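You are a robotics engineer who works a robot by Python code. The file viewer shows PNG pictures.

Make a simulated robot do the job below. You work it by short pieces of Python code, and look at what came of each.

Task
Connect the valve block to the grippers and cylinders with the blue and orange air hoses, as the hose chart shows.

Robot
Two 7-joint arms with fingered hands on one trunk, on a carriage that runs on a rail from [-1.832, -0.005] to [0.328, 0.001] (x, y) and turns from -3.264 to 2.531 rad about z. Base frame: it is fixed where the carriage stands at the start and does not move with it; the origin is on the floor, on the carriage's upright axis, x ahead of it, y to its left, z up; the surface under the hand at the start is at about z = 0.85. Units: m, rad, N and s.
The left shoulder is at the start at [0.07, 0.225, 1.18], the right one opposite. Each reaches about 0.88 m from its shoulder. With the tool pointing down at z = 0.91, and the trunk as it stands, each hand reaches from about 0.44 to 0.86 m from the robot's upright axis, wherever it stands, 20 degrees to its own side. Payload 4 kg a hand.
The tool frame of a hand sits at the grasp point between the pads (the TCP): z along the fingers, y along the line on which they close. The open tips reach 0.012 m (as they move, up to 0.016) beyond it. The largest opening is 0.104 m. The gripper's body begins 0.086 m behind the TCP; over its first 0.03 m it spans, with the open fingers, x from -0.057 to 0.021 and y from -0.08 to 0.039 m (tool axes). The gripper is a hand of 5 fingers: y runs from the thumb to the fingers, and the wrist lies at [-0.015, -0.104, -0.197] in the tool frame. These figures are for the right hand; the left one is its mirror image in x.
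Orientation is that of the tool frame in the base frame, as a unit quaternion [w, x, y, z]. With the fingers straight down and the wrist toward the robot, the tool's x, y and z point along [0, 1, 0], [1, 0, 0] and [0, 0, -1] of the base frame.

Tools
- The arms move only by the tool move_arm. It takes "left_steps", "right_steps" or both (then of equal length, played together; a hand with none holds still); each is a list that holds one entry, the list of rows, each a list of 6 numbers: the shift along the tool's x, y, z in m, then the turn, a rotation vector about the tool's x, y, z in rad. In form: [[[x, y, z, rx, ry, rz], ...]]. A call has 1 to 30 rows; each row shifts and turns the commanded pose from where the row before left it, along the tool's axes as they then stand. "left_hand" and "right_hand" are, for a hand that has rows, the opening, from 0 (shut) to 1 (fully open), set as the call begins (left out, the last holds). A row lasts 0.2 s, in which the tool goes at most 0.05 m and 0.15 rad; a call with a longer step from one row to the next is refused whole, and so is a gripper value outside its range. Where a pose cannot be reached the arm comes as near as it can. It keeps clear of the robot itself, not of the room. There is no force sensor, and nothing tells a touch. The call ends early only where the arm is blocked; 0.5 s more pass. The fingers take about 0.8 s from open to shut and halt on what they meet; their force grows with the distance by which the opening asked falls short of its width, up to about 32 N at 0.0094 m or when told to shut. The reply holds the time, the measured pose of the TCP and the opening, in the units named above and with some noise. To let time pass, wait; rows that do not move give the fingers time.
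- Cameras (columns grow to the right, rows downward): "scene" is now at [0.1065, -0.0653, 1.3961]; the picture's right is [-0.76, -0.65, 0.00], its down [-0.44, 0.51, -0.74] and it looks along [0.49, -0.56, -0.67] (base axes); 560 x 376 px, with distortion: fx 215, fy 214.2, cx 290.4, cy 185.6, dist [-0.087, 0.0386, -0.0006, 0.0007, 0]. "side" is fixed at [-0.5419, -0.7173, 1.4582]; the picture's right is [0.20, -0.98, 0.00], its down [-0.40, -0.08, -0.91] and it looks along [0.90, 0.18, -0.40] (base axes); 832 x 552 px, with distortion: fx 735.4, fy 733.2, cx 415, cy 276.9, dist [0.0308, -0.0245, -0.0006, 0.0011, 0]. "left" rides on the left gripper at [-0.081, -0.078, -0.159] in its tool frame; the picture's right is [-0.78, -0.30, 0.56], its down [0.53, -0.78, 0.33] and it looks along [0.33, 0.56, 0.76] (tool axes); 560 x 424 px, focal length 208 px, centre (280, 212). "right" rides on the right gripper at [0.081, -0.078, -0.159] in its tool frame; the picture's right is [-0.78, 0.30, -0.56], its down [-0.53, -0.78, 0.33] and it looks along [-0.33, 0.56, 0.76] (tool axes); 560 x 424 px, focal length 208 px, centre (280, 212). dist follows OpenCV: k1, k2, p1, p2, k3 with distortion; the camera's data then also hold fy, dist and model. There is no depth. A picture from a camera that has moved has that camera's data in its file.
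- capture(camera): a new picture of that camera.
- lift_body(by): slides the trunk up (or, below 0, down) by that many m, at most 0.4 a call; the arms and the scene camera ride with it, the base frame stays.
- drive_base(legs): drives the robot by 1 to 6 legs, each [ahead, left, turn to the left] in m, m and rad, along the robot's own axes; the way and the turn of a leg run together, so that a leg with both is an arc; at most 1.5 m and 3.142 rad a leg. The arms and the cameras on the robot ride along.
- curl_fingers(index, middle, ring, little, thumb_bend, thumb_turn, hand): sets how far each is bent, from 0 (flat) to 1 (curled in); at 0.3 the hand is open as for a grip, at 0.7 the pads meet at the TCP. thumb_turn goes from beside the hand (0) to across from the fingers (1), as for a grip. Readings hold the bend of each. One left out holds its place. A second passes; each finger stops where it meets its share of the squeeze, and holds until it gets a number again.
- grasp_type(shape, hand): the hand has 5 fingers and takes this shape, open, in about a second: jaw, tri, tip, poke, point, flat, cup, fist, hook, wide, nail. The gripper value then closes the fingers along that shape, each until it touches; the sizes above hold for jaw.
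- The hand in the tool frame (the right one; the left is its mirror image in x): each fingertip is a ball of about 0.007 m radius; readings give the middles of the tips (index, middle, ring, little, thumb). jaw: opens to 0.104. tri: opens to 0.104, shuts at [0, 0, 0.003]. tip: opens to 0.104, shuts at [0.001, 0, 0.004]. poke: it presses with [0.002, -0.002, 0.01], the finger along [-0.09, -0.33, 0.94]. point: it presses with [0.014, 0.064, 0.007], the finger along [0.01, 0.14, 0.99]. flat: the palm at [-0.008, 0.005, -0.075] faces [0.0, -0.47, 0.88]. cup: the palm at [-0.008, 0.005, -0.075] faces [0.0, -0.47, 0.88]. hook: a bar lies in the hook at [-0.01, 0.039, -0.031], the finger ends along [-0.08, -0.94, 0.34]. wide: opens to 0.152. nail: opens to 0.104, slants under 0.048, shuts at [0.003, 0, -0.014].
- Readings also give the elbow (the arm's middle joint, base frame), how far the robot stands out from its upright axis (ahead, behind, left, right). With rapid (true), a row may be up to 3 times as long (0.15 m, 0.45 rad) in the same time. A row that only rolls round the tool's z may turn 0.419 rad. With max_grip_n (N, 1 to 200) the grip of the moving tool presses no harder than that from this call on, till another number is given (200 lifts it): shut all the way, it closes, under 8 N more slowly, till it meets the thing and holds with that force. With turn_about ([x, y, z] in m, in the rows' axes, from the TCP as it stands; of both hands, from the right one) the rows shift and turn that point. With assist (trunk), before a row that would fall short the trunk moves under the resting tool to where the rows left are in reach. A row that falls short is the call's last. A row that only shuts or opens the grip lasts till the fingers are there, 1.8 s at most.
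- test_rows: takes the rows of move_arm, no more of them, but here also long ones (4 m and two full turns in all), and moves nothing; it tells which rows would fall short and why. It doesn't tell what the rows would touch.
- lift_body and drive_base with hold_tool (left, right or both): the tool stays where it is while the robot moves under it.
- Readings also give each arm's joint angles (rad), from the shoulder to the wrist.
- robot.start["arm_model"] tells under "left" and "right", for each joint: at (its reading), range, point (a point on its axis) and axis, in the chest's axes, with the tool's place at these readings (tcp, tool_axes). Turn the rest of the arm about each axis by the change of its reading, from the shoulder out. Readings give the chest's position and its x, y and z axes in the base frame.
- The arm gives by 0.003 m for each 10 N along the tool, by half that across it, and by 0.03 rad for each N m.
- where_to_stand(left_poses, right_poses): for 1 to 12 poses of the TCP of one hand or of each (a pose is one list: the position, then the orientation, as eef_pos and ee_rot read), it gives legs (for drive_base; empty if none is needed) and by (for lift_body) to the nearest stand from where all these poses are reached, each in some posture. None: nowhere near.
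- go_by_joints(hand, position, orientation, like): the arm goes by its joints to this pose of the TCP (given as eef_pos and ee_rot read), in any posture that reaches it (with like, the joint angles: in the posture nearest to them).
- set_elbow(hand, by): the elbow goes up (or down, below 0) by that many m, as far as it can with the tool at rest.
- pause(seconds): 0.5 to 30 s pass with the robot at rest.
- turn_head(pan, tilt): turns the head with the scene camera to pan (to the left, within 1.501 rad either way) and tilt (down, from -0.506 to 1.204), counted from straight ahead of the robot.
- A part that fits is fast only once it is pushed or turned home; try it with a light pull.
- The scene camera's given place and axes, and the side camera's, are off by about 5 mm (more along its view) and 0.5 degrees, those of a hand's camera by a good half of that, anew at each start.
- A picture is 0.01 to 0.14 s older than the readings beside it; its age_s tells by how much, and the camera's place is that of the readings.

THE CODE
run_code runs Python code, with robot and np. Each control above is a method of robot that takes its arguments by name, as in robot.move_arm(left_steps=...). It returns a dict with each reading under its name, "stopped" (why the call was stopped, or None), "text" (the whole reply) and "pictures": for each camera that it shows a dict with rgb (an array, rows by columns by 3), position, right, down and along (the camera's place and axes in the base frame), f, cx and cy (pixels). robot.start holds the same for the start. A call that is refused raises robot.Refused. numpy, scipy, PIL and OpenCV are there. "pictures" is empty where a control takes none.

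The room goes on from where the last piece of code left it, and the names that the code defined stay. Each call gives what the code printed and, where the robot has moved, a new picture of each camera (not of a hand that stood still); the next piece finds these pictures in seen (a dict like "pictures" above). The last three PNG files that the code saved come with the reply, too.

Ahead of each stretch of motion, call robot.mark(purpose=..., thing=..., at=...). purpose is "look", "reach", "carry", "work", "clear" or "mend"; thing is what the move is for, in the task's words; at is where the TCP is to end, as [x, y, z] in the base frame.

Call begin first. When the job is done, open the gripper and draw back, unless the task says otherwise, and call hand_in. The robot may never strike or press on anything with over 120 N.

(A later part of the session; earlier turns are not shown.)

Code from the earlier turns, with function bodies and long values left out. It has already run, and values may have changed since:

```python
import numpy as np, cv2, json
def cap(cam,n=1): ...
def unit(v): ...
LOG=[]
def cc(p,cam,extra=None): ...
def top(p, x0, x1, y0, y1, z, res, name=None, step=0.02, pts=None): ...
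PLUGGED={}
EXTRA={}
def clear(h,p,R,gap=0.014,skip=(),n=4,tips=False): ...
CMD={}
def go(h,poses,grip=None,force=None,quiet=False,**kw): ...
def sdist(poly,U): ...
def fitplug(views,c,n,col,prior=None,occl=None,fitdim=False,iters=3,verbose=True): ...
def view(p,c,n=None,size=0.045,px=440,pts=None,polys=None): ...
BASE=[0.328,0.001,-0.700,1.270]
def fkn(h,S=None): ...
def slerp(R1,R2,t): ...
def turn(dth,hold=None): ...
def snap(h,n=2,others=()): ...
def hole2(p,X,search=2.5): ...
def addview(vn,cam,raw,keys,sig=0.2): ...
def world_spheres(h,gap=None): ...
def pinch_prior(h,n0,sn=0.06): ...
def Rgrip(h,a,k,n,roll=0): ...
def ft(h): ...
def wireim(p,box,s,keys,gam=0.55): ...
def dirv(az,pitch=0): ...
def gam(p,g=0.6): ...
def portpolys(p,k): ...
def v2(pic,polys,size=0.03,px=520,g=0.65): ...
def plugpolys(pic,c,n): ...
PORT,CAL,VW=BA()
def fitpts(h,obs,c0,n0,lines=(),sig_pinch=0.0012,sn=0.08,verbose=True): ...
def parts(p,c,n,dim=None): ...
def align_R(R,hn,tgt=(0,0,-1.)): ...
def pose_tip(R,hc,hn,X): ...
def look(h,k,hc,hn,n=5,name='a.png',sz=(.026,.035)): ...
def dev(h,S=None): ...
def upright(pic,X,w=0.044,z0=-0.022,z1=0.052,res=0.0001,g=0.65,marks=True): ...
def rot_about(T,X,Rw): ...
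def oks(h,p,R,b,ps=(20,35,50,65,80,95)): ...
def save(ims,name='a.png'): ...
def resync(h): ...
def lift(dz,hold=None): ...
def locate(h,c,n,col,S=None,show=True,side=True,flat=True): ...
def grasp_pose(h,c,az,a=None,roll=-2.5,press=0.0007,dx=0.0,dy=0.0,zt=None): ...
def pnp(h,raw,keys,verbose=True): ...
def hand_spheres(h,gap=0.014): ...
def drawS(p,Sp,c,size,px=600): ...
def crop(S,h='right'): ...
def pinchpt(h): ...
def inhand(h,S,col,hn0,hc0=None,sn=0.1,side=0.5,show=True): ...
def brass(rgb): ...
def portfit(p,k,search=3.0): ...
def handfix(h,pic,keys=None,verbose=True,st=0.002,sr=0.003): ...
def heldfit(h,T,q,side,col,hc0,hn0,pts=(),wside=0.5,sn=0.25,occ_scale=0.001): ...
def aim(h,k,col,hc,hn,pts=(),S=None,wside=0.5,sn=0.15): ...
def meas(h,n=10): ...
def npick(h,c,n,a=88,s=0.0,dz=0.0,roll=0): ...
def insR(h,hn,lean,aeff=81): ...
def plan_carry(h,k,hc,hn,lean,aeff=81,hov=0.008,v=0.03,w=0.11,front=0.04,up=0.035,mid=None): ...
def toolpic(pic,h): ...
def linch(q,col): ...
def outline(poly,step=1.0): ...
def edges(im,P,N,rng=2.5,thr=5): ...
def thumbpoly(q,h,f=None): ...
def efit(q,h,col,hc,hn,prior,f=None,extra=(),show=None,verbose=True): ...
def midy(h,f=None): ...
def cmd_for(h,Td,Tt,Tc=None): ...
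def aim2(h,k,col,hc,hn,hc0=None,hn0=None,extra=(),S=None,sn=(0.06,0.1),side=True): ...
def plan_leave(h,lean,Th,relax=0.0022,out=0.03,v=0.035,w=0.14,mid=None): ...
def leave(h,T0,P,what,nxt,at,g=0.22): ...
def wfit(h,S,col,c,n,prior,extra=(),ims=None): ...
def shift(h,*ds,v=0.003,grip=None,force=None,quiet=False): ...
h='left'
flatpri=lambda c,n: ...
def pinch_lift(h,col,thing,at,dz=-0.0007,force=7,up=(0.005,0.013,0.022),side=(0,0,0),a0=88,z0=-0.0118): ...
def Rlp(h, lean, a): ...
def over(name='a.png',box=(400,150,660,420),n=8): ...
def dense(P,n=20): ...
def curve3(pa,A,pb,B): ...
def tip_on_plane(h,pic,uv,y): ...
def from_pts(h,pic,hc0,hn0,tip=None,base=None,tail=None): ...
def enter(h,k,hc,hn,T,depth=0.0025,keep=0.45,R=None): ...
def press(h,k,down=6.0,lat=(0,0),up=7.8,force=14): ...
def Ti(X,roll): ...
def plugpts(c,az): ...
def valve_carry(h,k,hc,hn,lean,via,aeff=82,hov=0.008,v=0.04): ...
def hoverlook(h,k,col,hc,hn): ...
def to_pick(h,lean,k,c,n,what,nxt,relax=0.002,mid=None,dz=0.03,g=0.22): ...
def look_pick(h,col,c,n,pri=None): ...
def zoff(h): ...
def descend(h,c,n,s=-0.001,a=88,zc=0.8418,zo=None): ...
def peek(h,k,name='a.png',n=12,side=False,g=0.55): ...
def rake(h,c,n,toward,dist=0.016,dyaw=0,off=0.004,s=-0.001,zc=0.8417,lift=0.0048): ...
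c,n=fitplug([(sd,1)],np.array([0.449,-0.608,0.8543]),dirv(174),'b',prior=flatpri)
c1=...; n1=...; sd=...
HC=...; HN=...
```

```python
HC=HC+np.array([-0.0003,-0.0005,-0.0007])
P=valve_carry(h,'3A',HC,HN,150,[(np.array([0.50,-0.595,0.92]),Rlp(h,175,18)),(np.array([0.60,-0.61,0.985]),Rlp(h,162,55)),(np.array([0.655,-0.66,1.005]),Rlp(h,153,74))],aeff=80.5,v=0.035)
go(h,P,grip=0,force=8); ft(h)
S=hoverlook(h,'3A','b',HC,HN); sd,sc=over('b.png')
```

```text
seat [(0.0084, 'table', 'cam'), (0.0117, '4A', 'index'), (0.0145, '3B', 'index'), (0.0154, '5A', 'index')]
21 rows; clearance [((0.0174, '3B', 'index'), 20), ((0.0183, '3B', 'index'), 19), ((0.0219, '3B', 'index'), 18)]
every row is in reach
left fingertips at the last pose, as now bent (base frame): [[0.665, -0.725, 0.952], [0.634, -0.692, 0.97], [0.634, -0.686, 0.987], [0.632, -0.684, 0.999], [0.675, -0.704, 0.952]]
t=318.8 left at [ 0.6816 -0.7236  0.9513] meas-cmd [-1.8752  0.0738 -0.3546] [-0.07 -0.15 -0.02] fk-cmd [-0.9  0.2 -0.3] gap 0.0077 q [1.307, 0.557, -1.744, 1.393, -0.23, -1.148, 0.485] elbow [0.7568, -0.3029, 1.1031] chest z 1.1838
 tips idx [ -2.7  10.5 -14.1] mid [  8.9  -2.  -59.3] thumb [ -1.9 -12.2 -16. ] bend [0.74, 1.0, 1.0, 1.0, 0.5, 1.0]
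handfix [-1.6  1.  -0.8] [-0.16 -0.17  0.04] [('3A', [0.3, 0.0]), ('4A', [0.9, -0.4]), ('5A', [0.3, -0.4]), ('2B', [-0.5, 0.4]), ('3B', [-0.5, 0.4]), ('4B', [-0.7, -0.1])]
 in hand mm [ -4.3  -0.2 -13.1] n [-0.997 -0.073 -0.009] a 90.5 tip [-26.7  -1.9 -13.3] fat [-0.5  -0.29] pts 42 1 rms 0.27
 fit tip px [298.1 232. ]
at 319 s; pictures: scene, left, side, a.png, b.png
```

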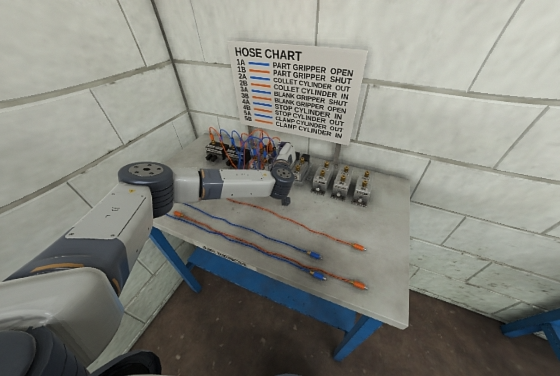

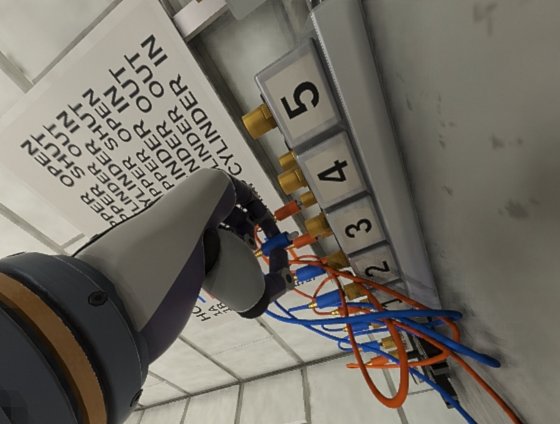

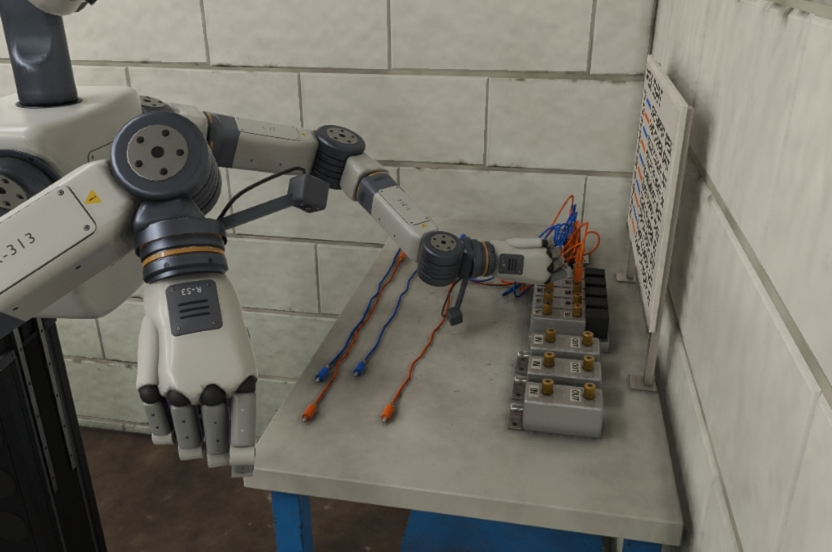

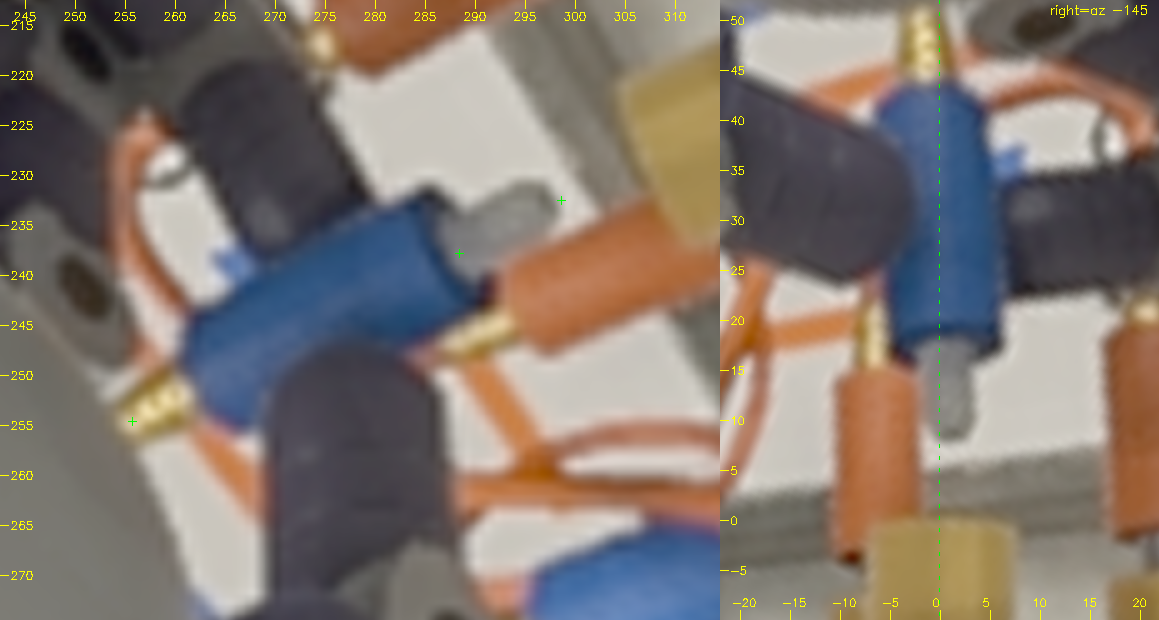

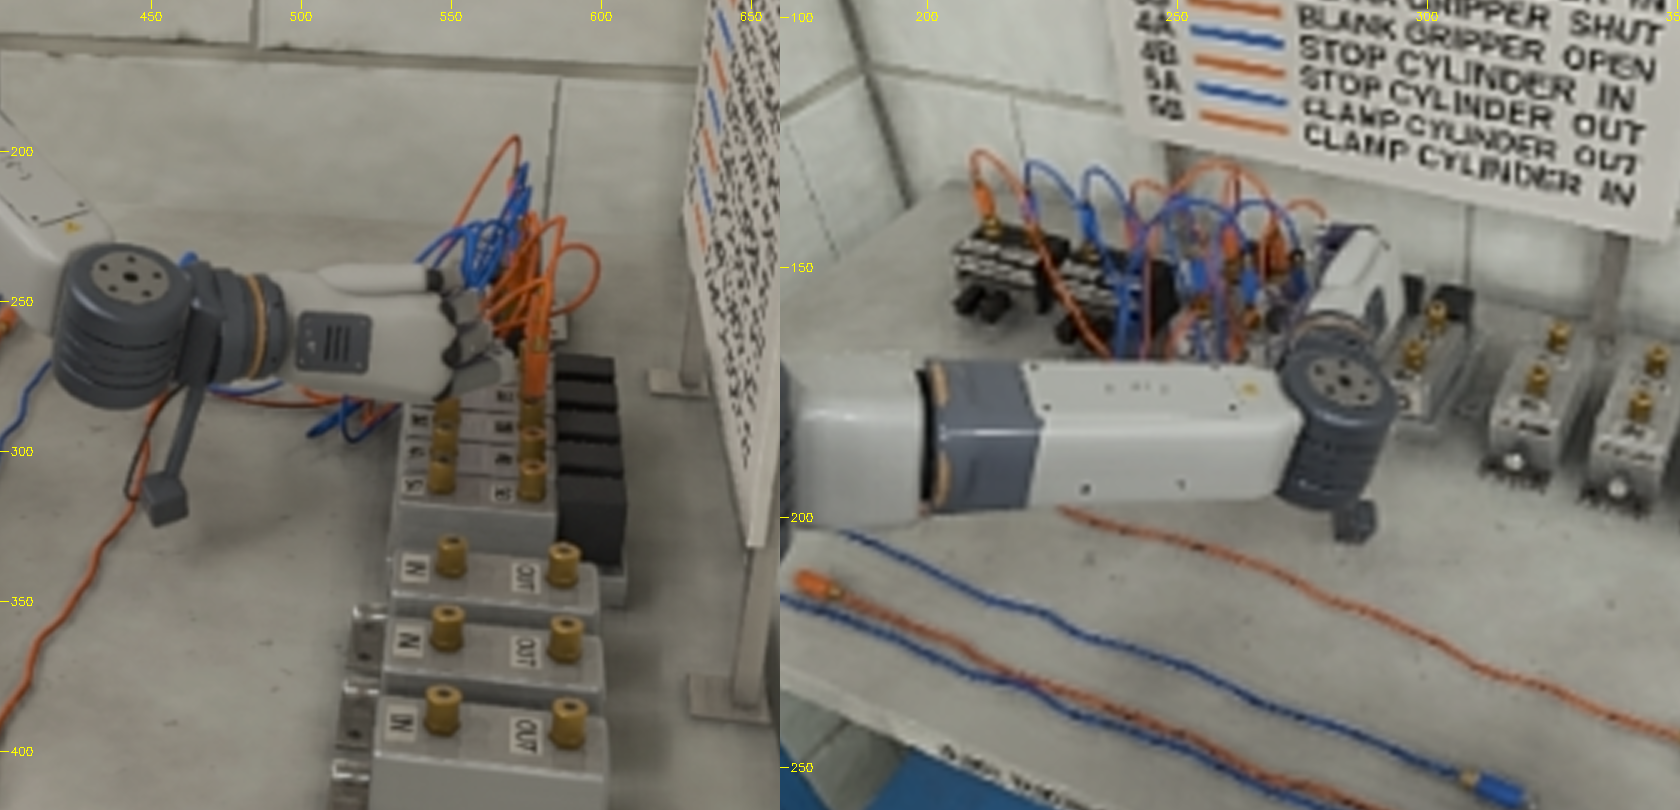

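```python
def seat(h,k,hc,hn,S,thing,keep=0.35,down=6.4,up=7.7):
    d0=(S['T'][0][2]-CMD[h][0][2])*1e3
    robot.mark(purpose='work',thing=thing,at=[float(x) for x in (CMD[h][0]-[0,0,0.016]).round(3)])
    enter(h,k,hc,hn,S['T'],keep=keep); E=peek(h,k); dz=E['d'][2]-d0; print(' give on entry',round(dz,1))
    if dz>2.2: print('STOP: too much give'); return E
    shift(h,(0,0,-down),v=0.0025,grip=0,force=14); A=peek(h,k)
    shift(h,(0,0,up),v=0.004); B=peek(h,k); print(' push',round(A['d'][2]-d0,1),'pull',round(B['d'][2]-d0,1))
    save([E['ims'][0],A['ims'][0],B['ims'][0]]); return B
hc2,hn2=from_pts(h,S[h],HC,HN,(298.3,232.3),(288.2,237.2),(254.8,254.8)); hc2,hn2=(hc2+S['fit'][0])/2,unit(hn2+S['fit'][1])
S=seat(h,'3A',hc2,hn2,S,'blue hose plug into valve port 3A')
```

```text
in hand [ -4.4  -0.4 -13.2] [-0.998 -0.065  0.026] a 88.5 len err mm 0.9
 tip-port [-2.3  1.4  7. ] tilt 8.8 az 149.0
t=320.7 left at [ 0.682  -0.7232  0.9433] meas-cmd [-1.7819  0.7058  1.9163] [-0.07 -0.15 -0.02] fk-cmd [-1.   0.1  1. ] gap 0.0084 q [1.3, 0.545, -1.763, 1.372, -0.243, -1.143, 0.513] elbow [0.7548, -0.3046, 1.0992] chest z 1.1844
 handfix [-2.   1.5  0.5]
 give on entry 1.3
t=321.8 left at [ 0.6821 -0.724   0.94  ] meas-cmd [-1.6819 -0.0942  5.0163] [-0.29 -0.35  0.02] fk-cmd [-3.   0.4  4.7] gap 0.0074 q [1.29, 0.539, -1.761, 1.358, -0.255, -1.141, 0.524] elbow [0.7537, -0.3059, 1.0985] chest z 1.1852
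 handfix [-1.7  0.9  3.3]
t=322.6 left at [ 0.6825 -0.7233  0.9418] meas-cmd [-1.2819  0.6058 -0.8837] [ 0.   -0.18 -0.11] fk-cmd [-1.4  0.8 -2. ] gap 0.0073 q [1.295, 0.546, -1.758, 1.372, -0.244, -1.143, 0.511] elbow [0.7576, -0.3015, 1.1009] chest z 1.1846
 handfix [-1.6  1.3 -2.7]
 push 4.1 pull -1.9
at 323 s; pictures: scene, left, side, a.png
```

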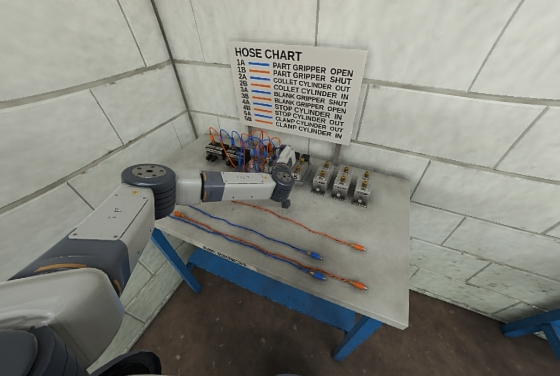

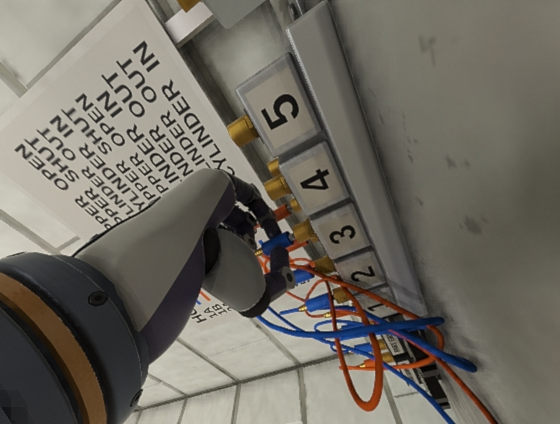

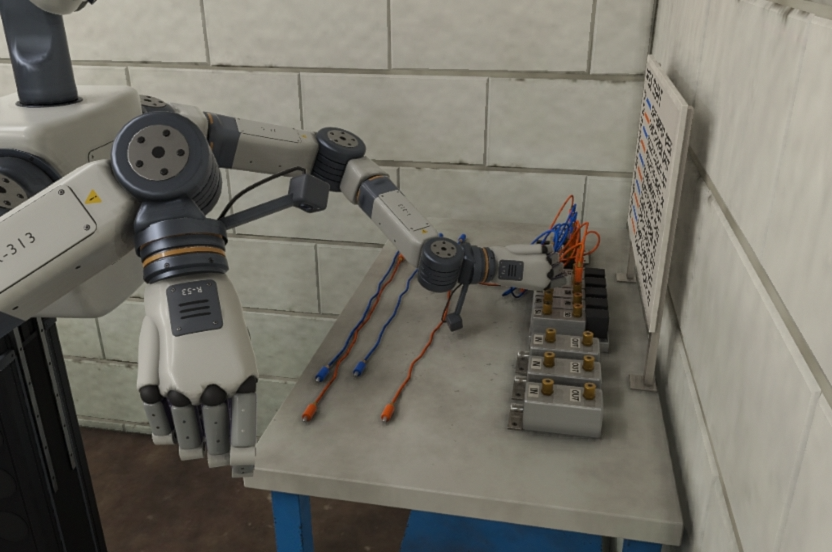

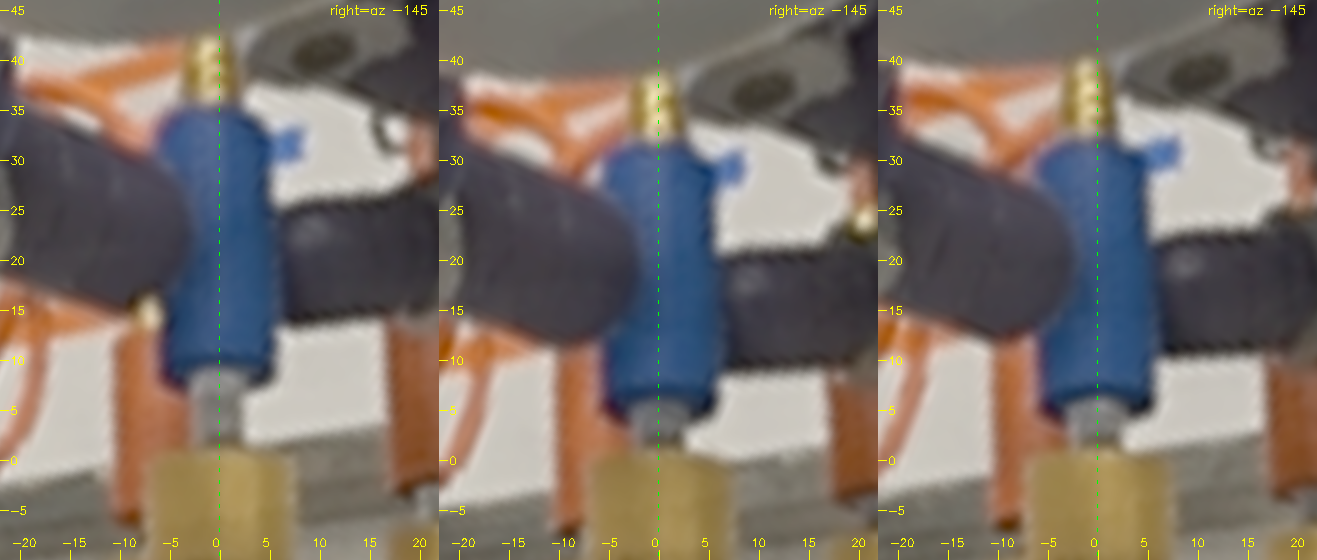

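```python
import inspect
sd,sc=over('a.png')
save([top(gam(sc,.85),0.15,0.60,-0.66,-0.33,0.852,0.0005)],'b.png')
print(CMD['left'][0], CMD['left'][1].round(3), EXTRA)
print([ (l.get('t'),) for l in LOG[-2:]])
```

```text
[ 0.6838 -0.7239  0.9427] [[ 0.176 -0.489  0.854]
 [-0.025 -0.87  -0.493]
 [ 0.984  0.065 -0.165]] {}
[(321.8,), (322.6,)]
at 323 s; pictures: a.png, b.png
```

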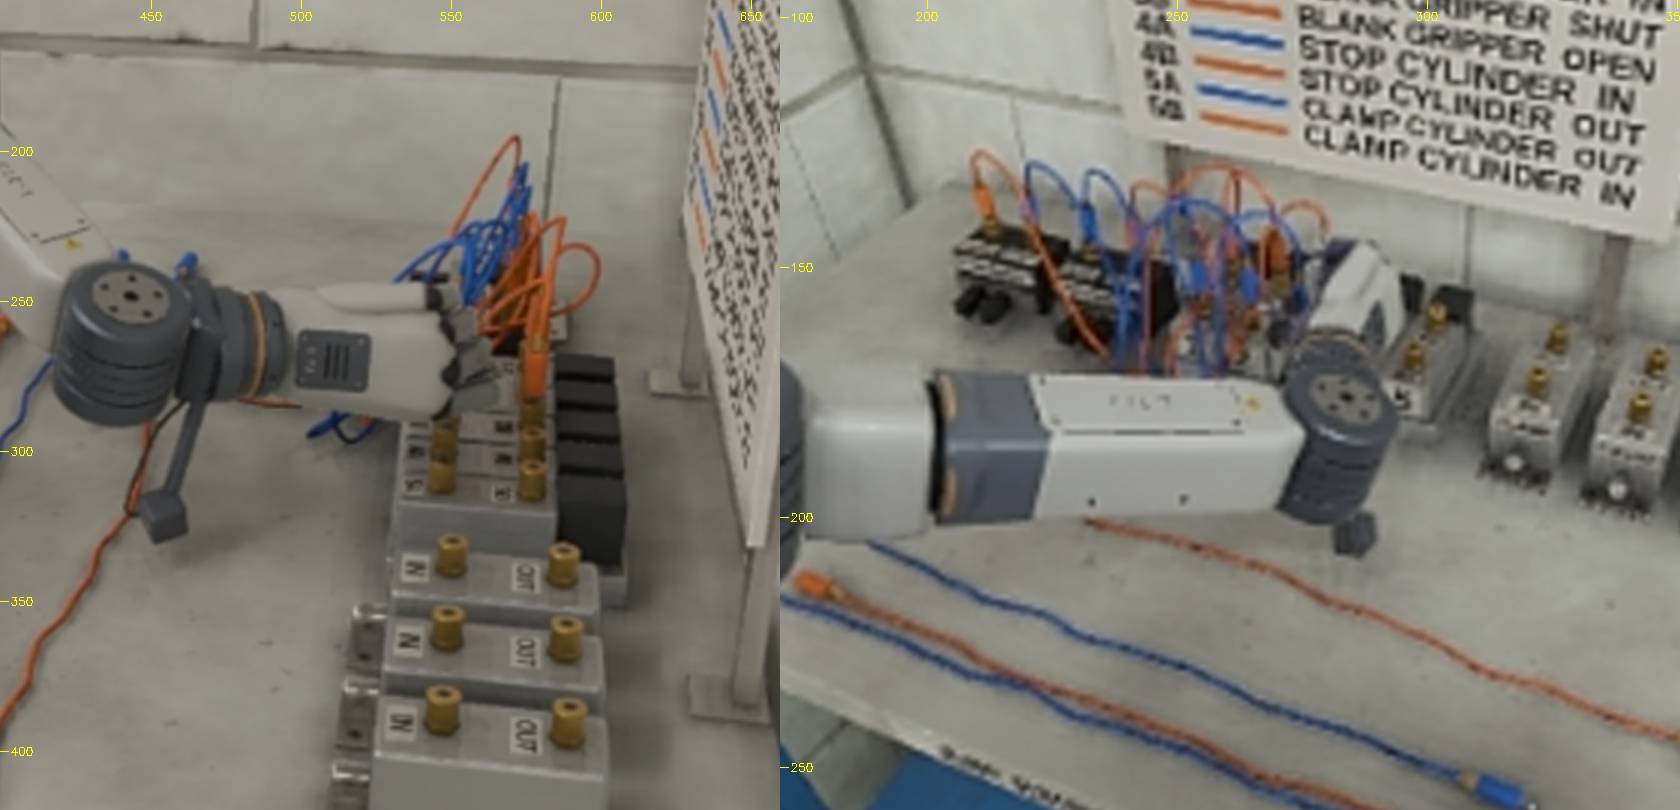

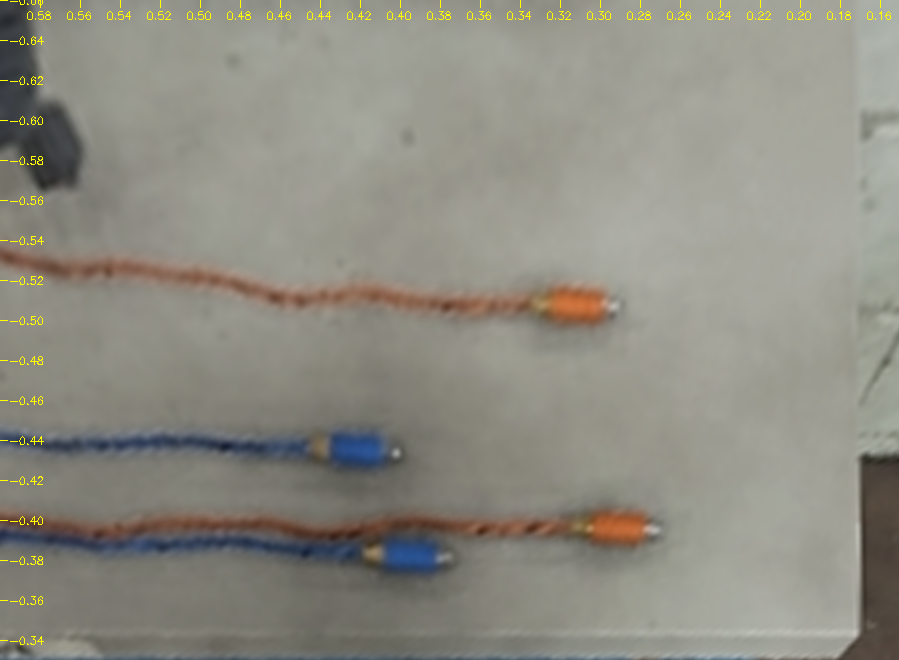

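```python
h='left'; PLUGGED['3A']='b'
c=np.array([0.312,-0.505,0.8543]); n=dirv(181)
if to_pick(h,150,'3A',c,n,'blue hose plug in valve port 3A','orange hose plug for valve port 4B',relax=0.002):
    c1,n1,S=look_pick(h,'o',c,n); print(c1,n1)
```

```text
16 [((0.0122, 'table', 'cam'), 0), ((0.0193, 'table', 'cam'), 1)] every row is in reach
left fingertips at the last pose, as now bent (base frame): [[0.309, -0.514, 0.883], [0.324, -0.50
t=328.9 left at [ 0.3138 -0.5043  0.8712] meas-cmd [-0.5111  1.1597  1.1891] [-0.21 -0.4  -0.08] fk-cmd [-0.7  1.3  0.4] gap 0.0231 q [0.906, 0.15, -1.244, 1.801, 0.326, -1.646, 1.213] elbow [0.6288, -0.303, 0.9825] chest z 1.1857
plug [ 0.3121 -0.5075  0.8543] az 177.6 pitch 0.0
plug [ 0.3121 -0.5075  0.8543] az 177.6 pitch 0.0
[ 0.3121 -0.5075  0.8543] [-0.9991  0.0421  0.0004]
at 329 s; pictures: scene, left, side, a.png
```

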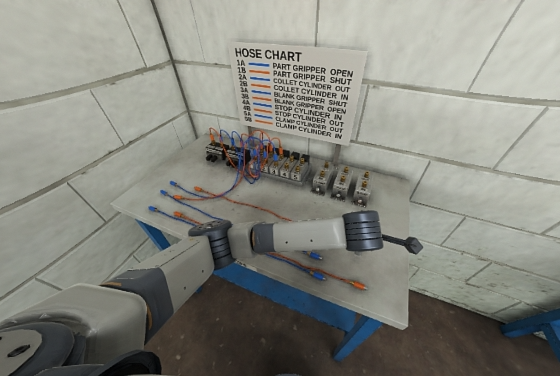

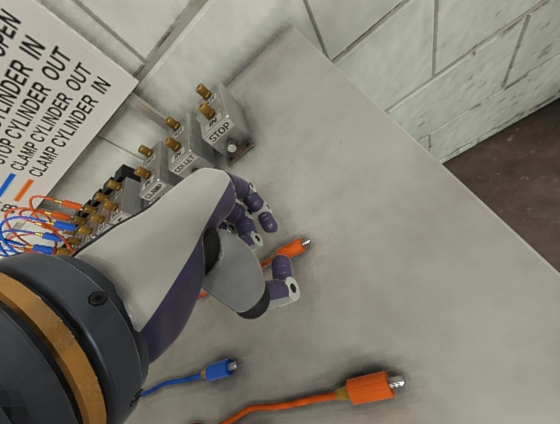

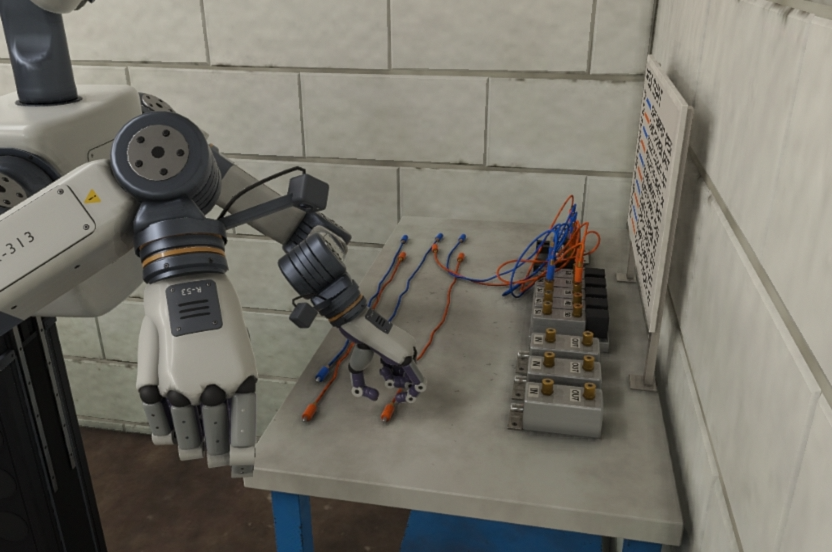

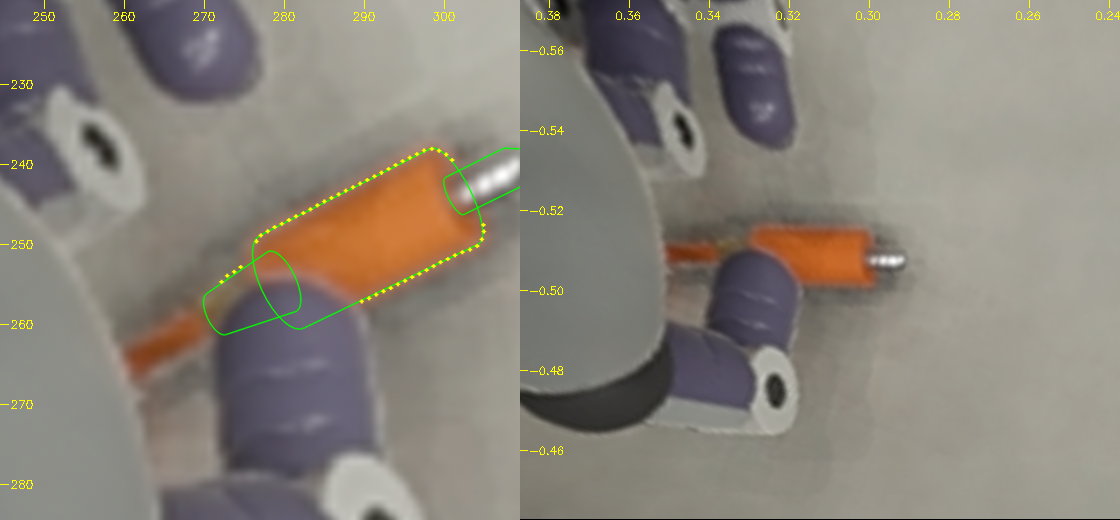

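```python
descend(h,c1,n1)
hc0,hn0,HC,HN=pinch_lift(h,'o','orange hose plug for valve port 4B',PORT['4B']+[0,0,0.025],dz=0,z0=-0.0126)
HC=HC+[-0.0003,-0.0005,-0.0007]; print(HC,HN)
for lean in (120,130,136,144,150):
    R1=insR(h,HN,lean,81); T=pose_tip(R1,HC,HN,PORT['4B']-[0,0,0.006]); print(lean,clear(h,*T,0.022,skip=('4B',)),len(oks(h,T[0],T[1],BASE)))
```

```text
t=330.2 left at [ 0.3155 -0.5061  0.8412] meas-cmd [ 0.0896  1.9897 -0.0597] [ 0.07 -0.17  0.01] fk-cmd [-0.4  1.5  1.4] gap 0.0234 q [0.873, 0.176, -1.265, 1.766, 0.319, -1.543, 1.166] elbow [0.6373, -0.2947, 0.9746] chest z 1.1858
t=331.6 left at [ 0.3159 -0.5086  0.8425] meas-cmd [ 0.4896 -0.5103  1.2403] [-0.04 -0.05  0.01] fk-cmd [-0.1  0.9  0.5] gap 0.0104 q [0.871, 0.178, -1.265, 1.766, 0.316, -1.538, 1.168] elbow [0.6373, -0.2947, 0.9746] chest z 1.1857
 tips idx [ -4.3  10.3 -14.6] mid [  8.   -3.9 -50.6] thumb [ -2.6 -12.6 -16.2] bend [0.75, 0.95, 0.98, 0.99, 0.5, 1.0]
 in hand mm [ -4.7   0.2 -12.6] n [-1.    -0.01   0.024] a 88.6 tip [-27.2  -0.1 -12.1] fat [0.03 0.02] pts 49 7 rms 0.23
t=332.6 left at [ 0.3137 -0.5067  0.8635] meas-cmd [-1.7104  1.3897  0.2403] [ 0.07 -0.05  0.01] fk-cmd [-1.1  1.1 -0.6] gap 0.0087 q [0.895, 0.168, -1.239, 1.791, 0.342, -1.587, 1.157] elbow [0.6335, -0.2972, 0.9793] chest z 1.1857
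 tips idx [ -4.2   9.8 -14.5] mid [  7.6  -3.3 -57.6] thumb [ -2.2 -13.8 -16.6] bend [0.74, 1.0, 1.0, 1.0, 0.5, 1.0]
 in hand mm [ -4.5   0.1 -12.3] n [-0.999 -0.027  0.022] a 88.8 tip [-27.   -0.5 -11.9] fat [-0.05 -0.1 ] pts 49 7 rms 0.18
[-0.0048 -0.0004 -0.013 ] [-0.9994 -0.0268  0.0216]
120 [(0.0043, '3A', 'thumb'), (0.0052, '3B', 'thumb'), (0.0098, '5B', 'index'), (0.0099, '5A', 'index')] 9
130 [(0.0092, '3A', 'thumb'), (0.0099, '5B', 'index'), (0.0108, 'table', 'cam'), (0.0115, '3B', 'thumb')] 8
136 [(0.0099, '5B', 'index'), (0.0108, 'table', 'cam'), (0.0111, '3A', 'thumb'), (0.0129, '5A', 'palm')] 9
144 [(0.0105, '5B', 'index'), (0.0108, 'table', 'cam'), (0.0127, '3A', 'thumb'), (0.0139, '4A', 'thumb')] 7
150 [(0.0108, '5B', 'index'), (0.0108, 'table', 'cam'), (0.0138, '4A', 'thumb'), (0.014, '3A', 'thumb')] 7
at 333 s; pictures: scene, left, side, a.png
```

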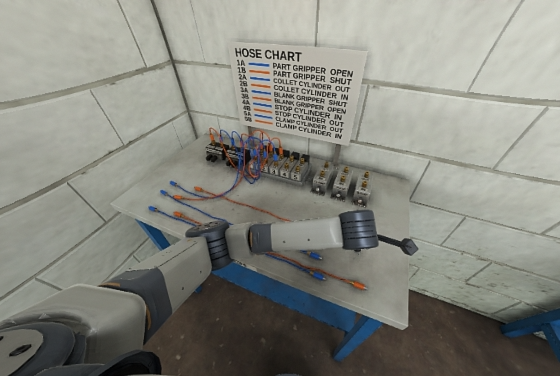

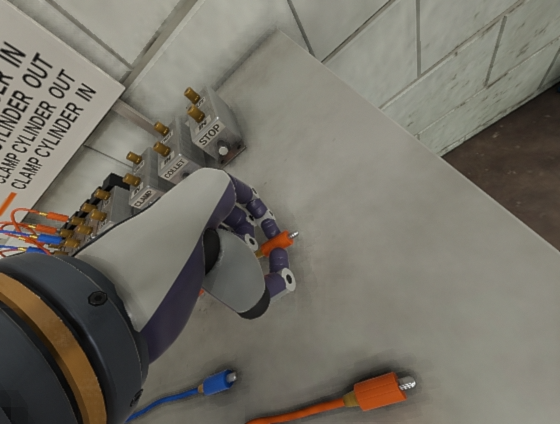

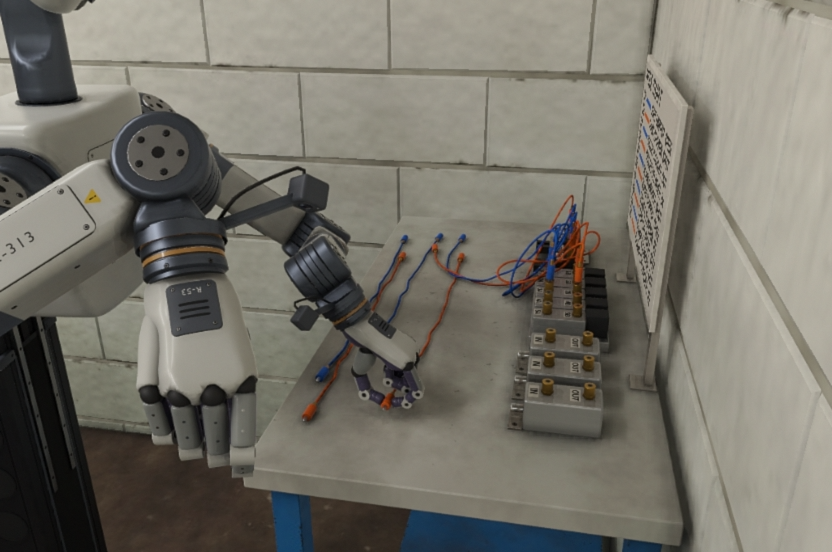

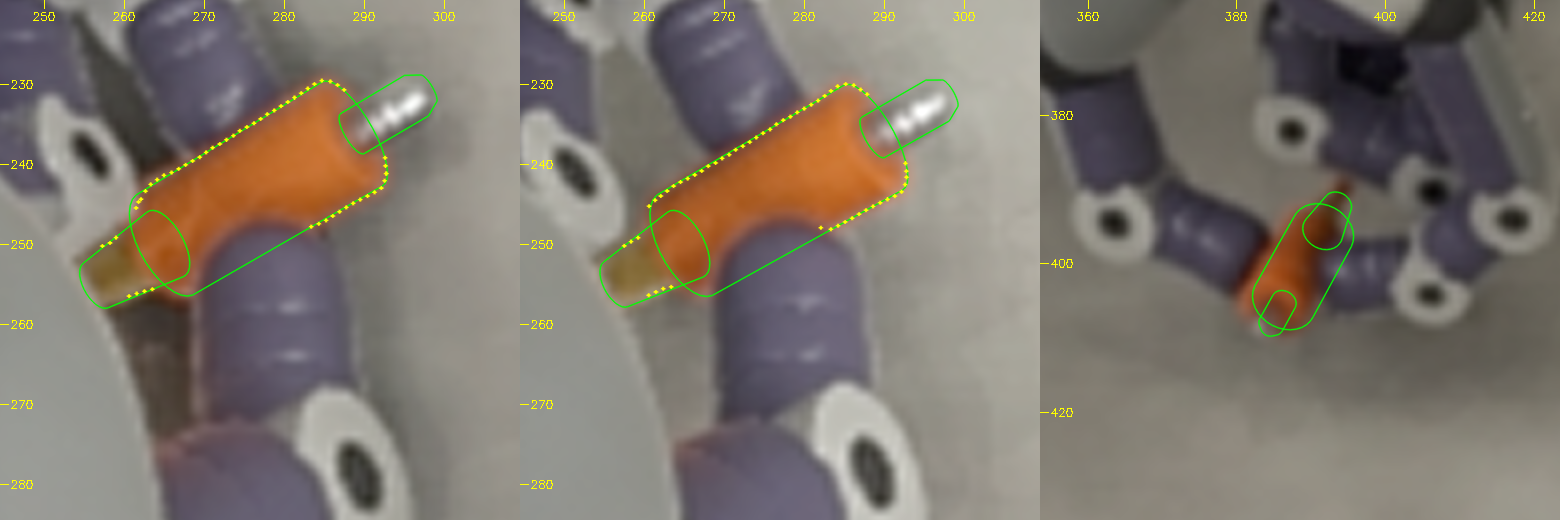

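```python
k='4B'
P=valve_carry(h,k,HC,HN,144,[(np.array([0.36,-0.53,0.945]),Rlp(h,172,22)),(np.array([0.50,-0.63,1.005]),Rlp(h,154,62))],aeff=81)
w=min(clear(h,p,R,0.009,(),1)[0][0] for p,R in P)
if w>0.004:
    go(h,P,grip=0,force=8); S=hoverlook(h,k,'o',HC,HN)
```

```text
seat [(0.0105, '5B', 'index'), (0.0108, 'table', 'cam'), (0.0127, '3A', 'thumb'), (0.0139, '4A', 'thumb')]
24 rows; clearance [((0.0188, '3B', 'thumb'), 23), ((0.0192, '3A', 'thumb'), 22), ((0.0208, '3A', 'thumb'), 21)]
every row is in reach
left fingertips at the last pose, as now bent (base frame): [[0.62, -0.774, 0.951], [0.594, -0.738, 0.969], [0.592, -0.734, 0.987], [0.59, -0.731, 0.999], [0.632, -0.754, 0.953]]
t=337.8 left at [ 0.6386 -0.7733  0.952 ] meas-cmd [-0.2233  1.3217 -0.4848] [-0.18 -0.14 -0.21] fk-cmd [-1.3  1.   0.2] gap 0.0078 q [1.347, 0.41, -1.794, 1.189, -0.204, -0.977, 0.487] elbow [0.7189, -0.3344, 1.1085] chest z 1.1855
handfix [-1.   1.9 -0.5] [-0.08  0.01 -0.09] [('5A', [0.8, -0.5]), ('2B', [-0.3, 0.0]), ('4B', [-0.3, 0.1]), ('5B', [1.2, 0.4]), ('C1o', [-0.7, -0.0])]
 in hand mm [ -3.7  -0.2 -12.3] n [-0.986 -0.094 -0.14 ] a 98.1 tip [-25.8  -2.3 -15.5] fat [-0.44 -0.92] pts 42 6 rms 0.28
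 fit tip px [296.1 232.4]
at 338 s; pictures: scene, left, side, a.png
```

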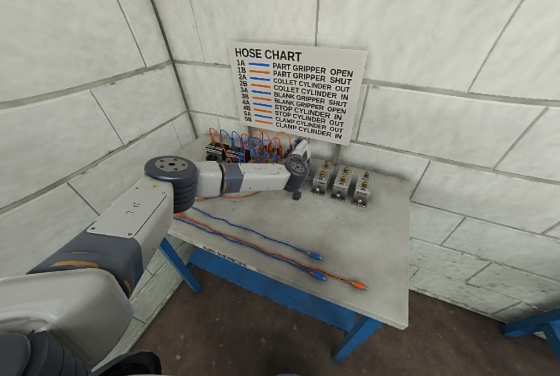

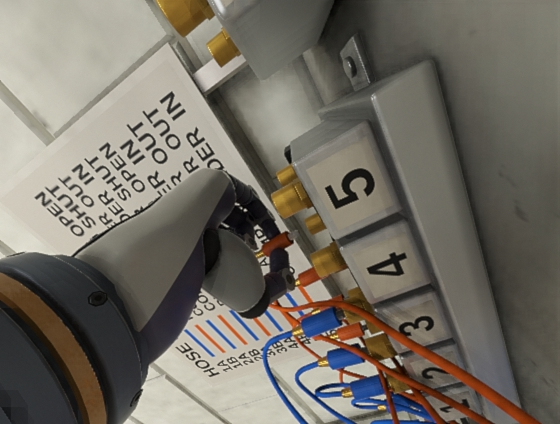

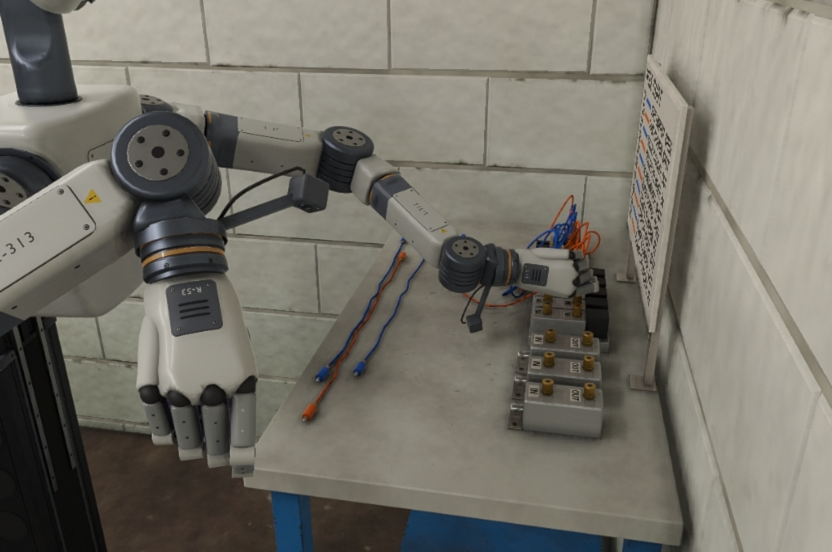

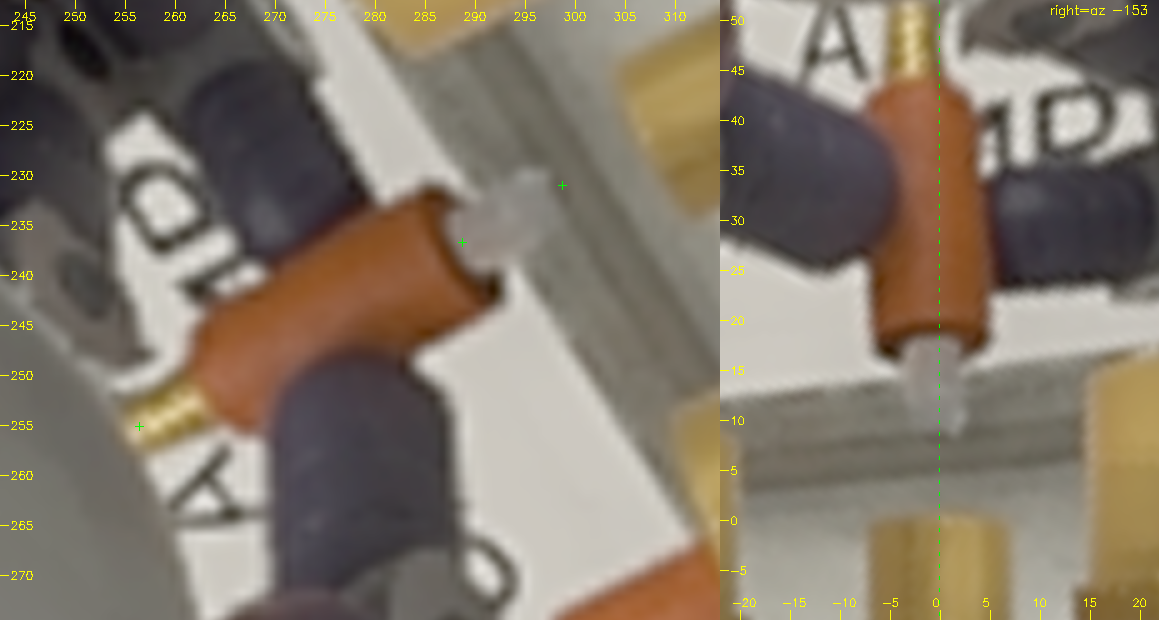

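```python
hc2,hn2=from_pts(h,S[h],HC,HN,(297.2,232.0),(288.6,236.8),(256.3,255.2))
S=seat(h,k,hc2,hn2,S,'orange hose plug into valve port 4B')
```

```text
in hand [ -3.5  -0.4 -13.1] [-0.999 -0.027  0.025] a 88.6 len err mm -1.2
 tip-port [-0.8  1.8  8.7] tilt 7.5 az 144.0
t=339.4 left at [ 0.6371 -0.7742  0.941 ] meas-cmd [-0.9137  1.085   0.5542] [-0.33 -0.09 -0.2 ] fk-cmd [-0.8  1.1  1.5] gap 0.0078 q [1.325, 0.396, -1.792, 1.159, -0.227, -0.97, 0.504] elbow [0.7116, -0.3329, 1.1039] chest z 1.1855
 handfix [-0.5 -0.6  0.9]
 give on entry 1.4
t=340.5 left at [ 0.6368 -0.7738  0.9384] meas-cmd [-1.2137  1.485   4.3542] [-0.56 -0.02 -0.1 ] fk-cmd [-1.9  0.8  4.7] gap 0.0069 q [1.316, 0.391, -1.791, 1.148, -0.237, -0.967, 0.513] elbow [0.7139, -0.3325, 1.1] chest z 1.1863
 handfix [-1.5  1.1  4.5]
t=341.5 left at [ 0.6353 -0.7748  0.941 ] meas-cmd [-2.7137  0.485  -0.7458] [-0.12  0.01 -0.06] fk-cmd [-1.1  1.6 -1.7] gap 0.0067 q [1.321, 0.398, -1.789, 1.162, -0.227, -0.97, 0.499] elbow [0.7148, -0.33, 1.1023] chest z 1.1863
 handfix [-1.2  1.3 -2. ]
 push 5.0 pull -1.5
at 342 s; pictures: scene, left, side, a.png
```

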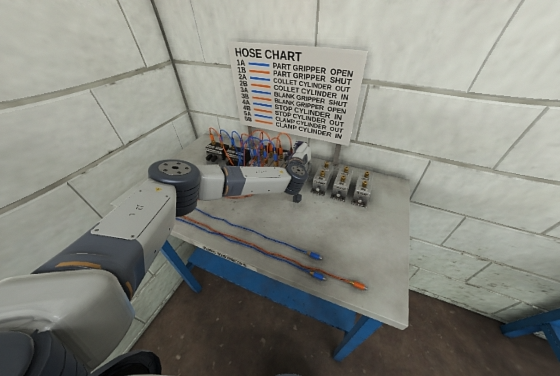

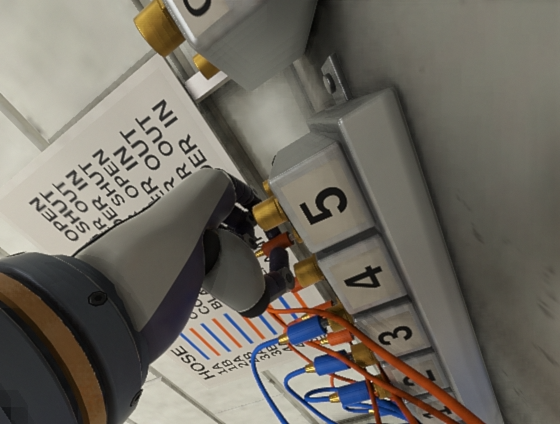

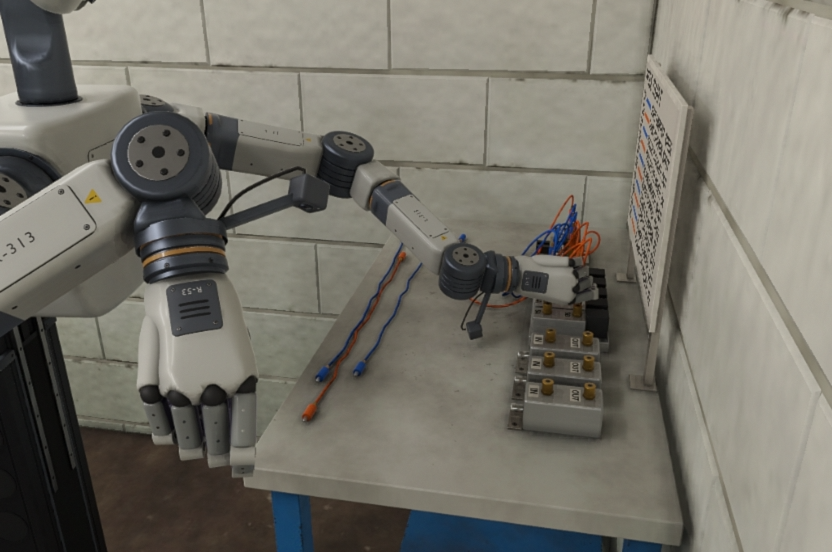

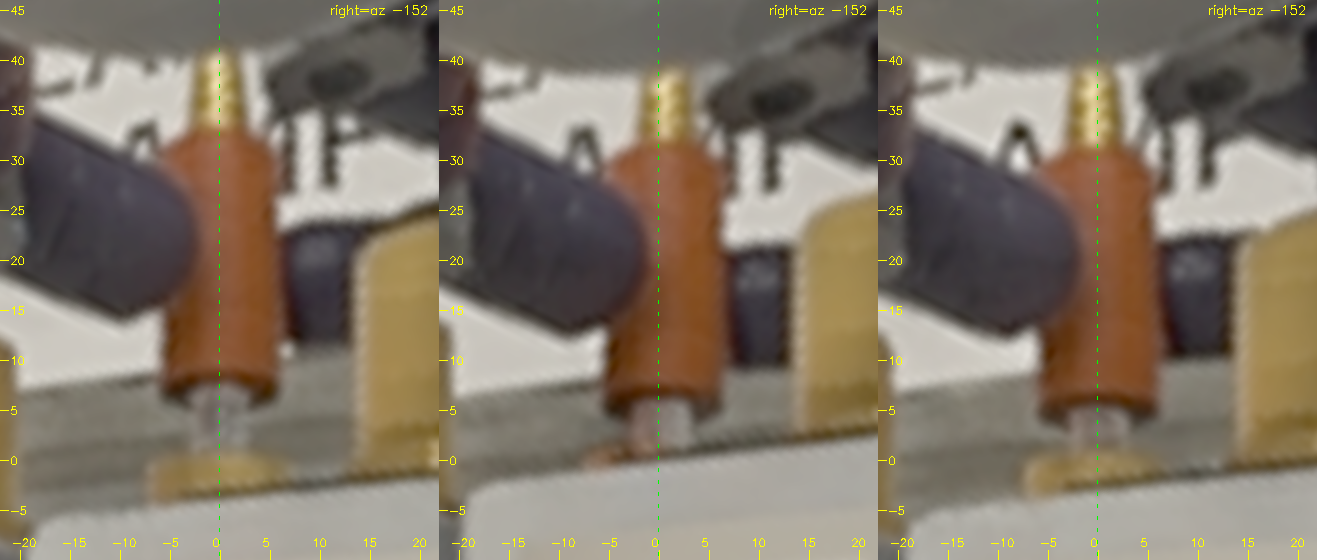

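```python
PLUGGED['4B']='o'
c=np.array([0.421,-0.4355,0.8543]); n=dirv(177)
if to_pick(h,144,'4B',c,n,'orange hose plug in valve port 4B','blue hose plug for valve port 4A',relax=0.0015):
    c1,n1,S=look_pick(h,'b',c,n); print(c1,n1)
```

```text
16 [((0.0133, 'table', 'cam'), 0), ((0.0191, '5B', 'index'), 1)] every row is in reach
left fingertips at the last pose, as now bent (base frame): [[0.418, -0.444, 0.884], [0.432, -0.43
t=347.1 left at [ 0.423  -0.4348  0.8694] meas-cmd [-0.2734  1.3198 -0.6109] [0.07 0.18 0.25] fk-cmd [-0.2  1.1  0.1] gap 0.0233 q [0.918, 0.565, -1.314, 2.204, 0.442, -1.573, 1.272] elbow [0.7543, -0.2554, 1.0093] chest z 1.185
plug [ 0.4212 -0.4364  0.8543] az 176.3 pitch -0.0
plug [ 0.4212 -0.4364  0.8543] az 176.3 pitch -0.0
[ 0.4212 -0.4364  0.8543] [-0.9979  0.0644 -0.    ]
at 347 s; pictures: scene, left, side, a.png
```

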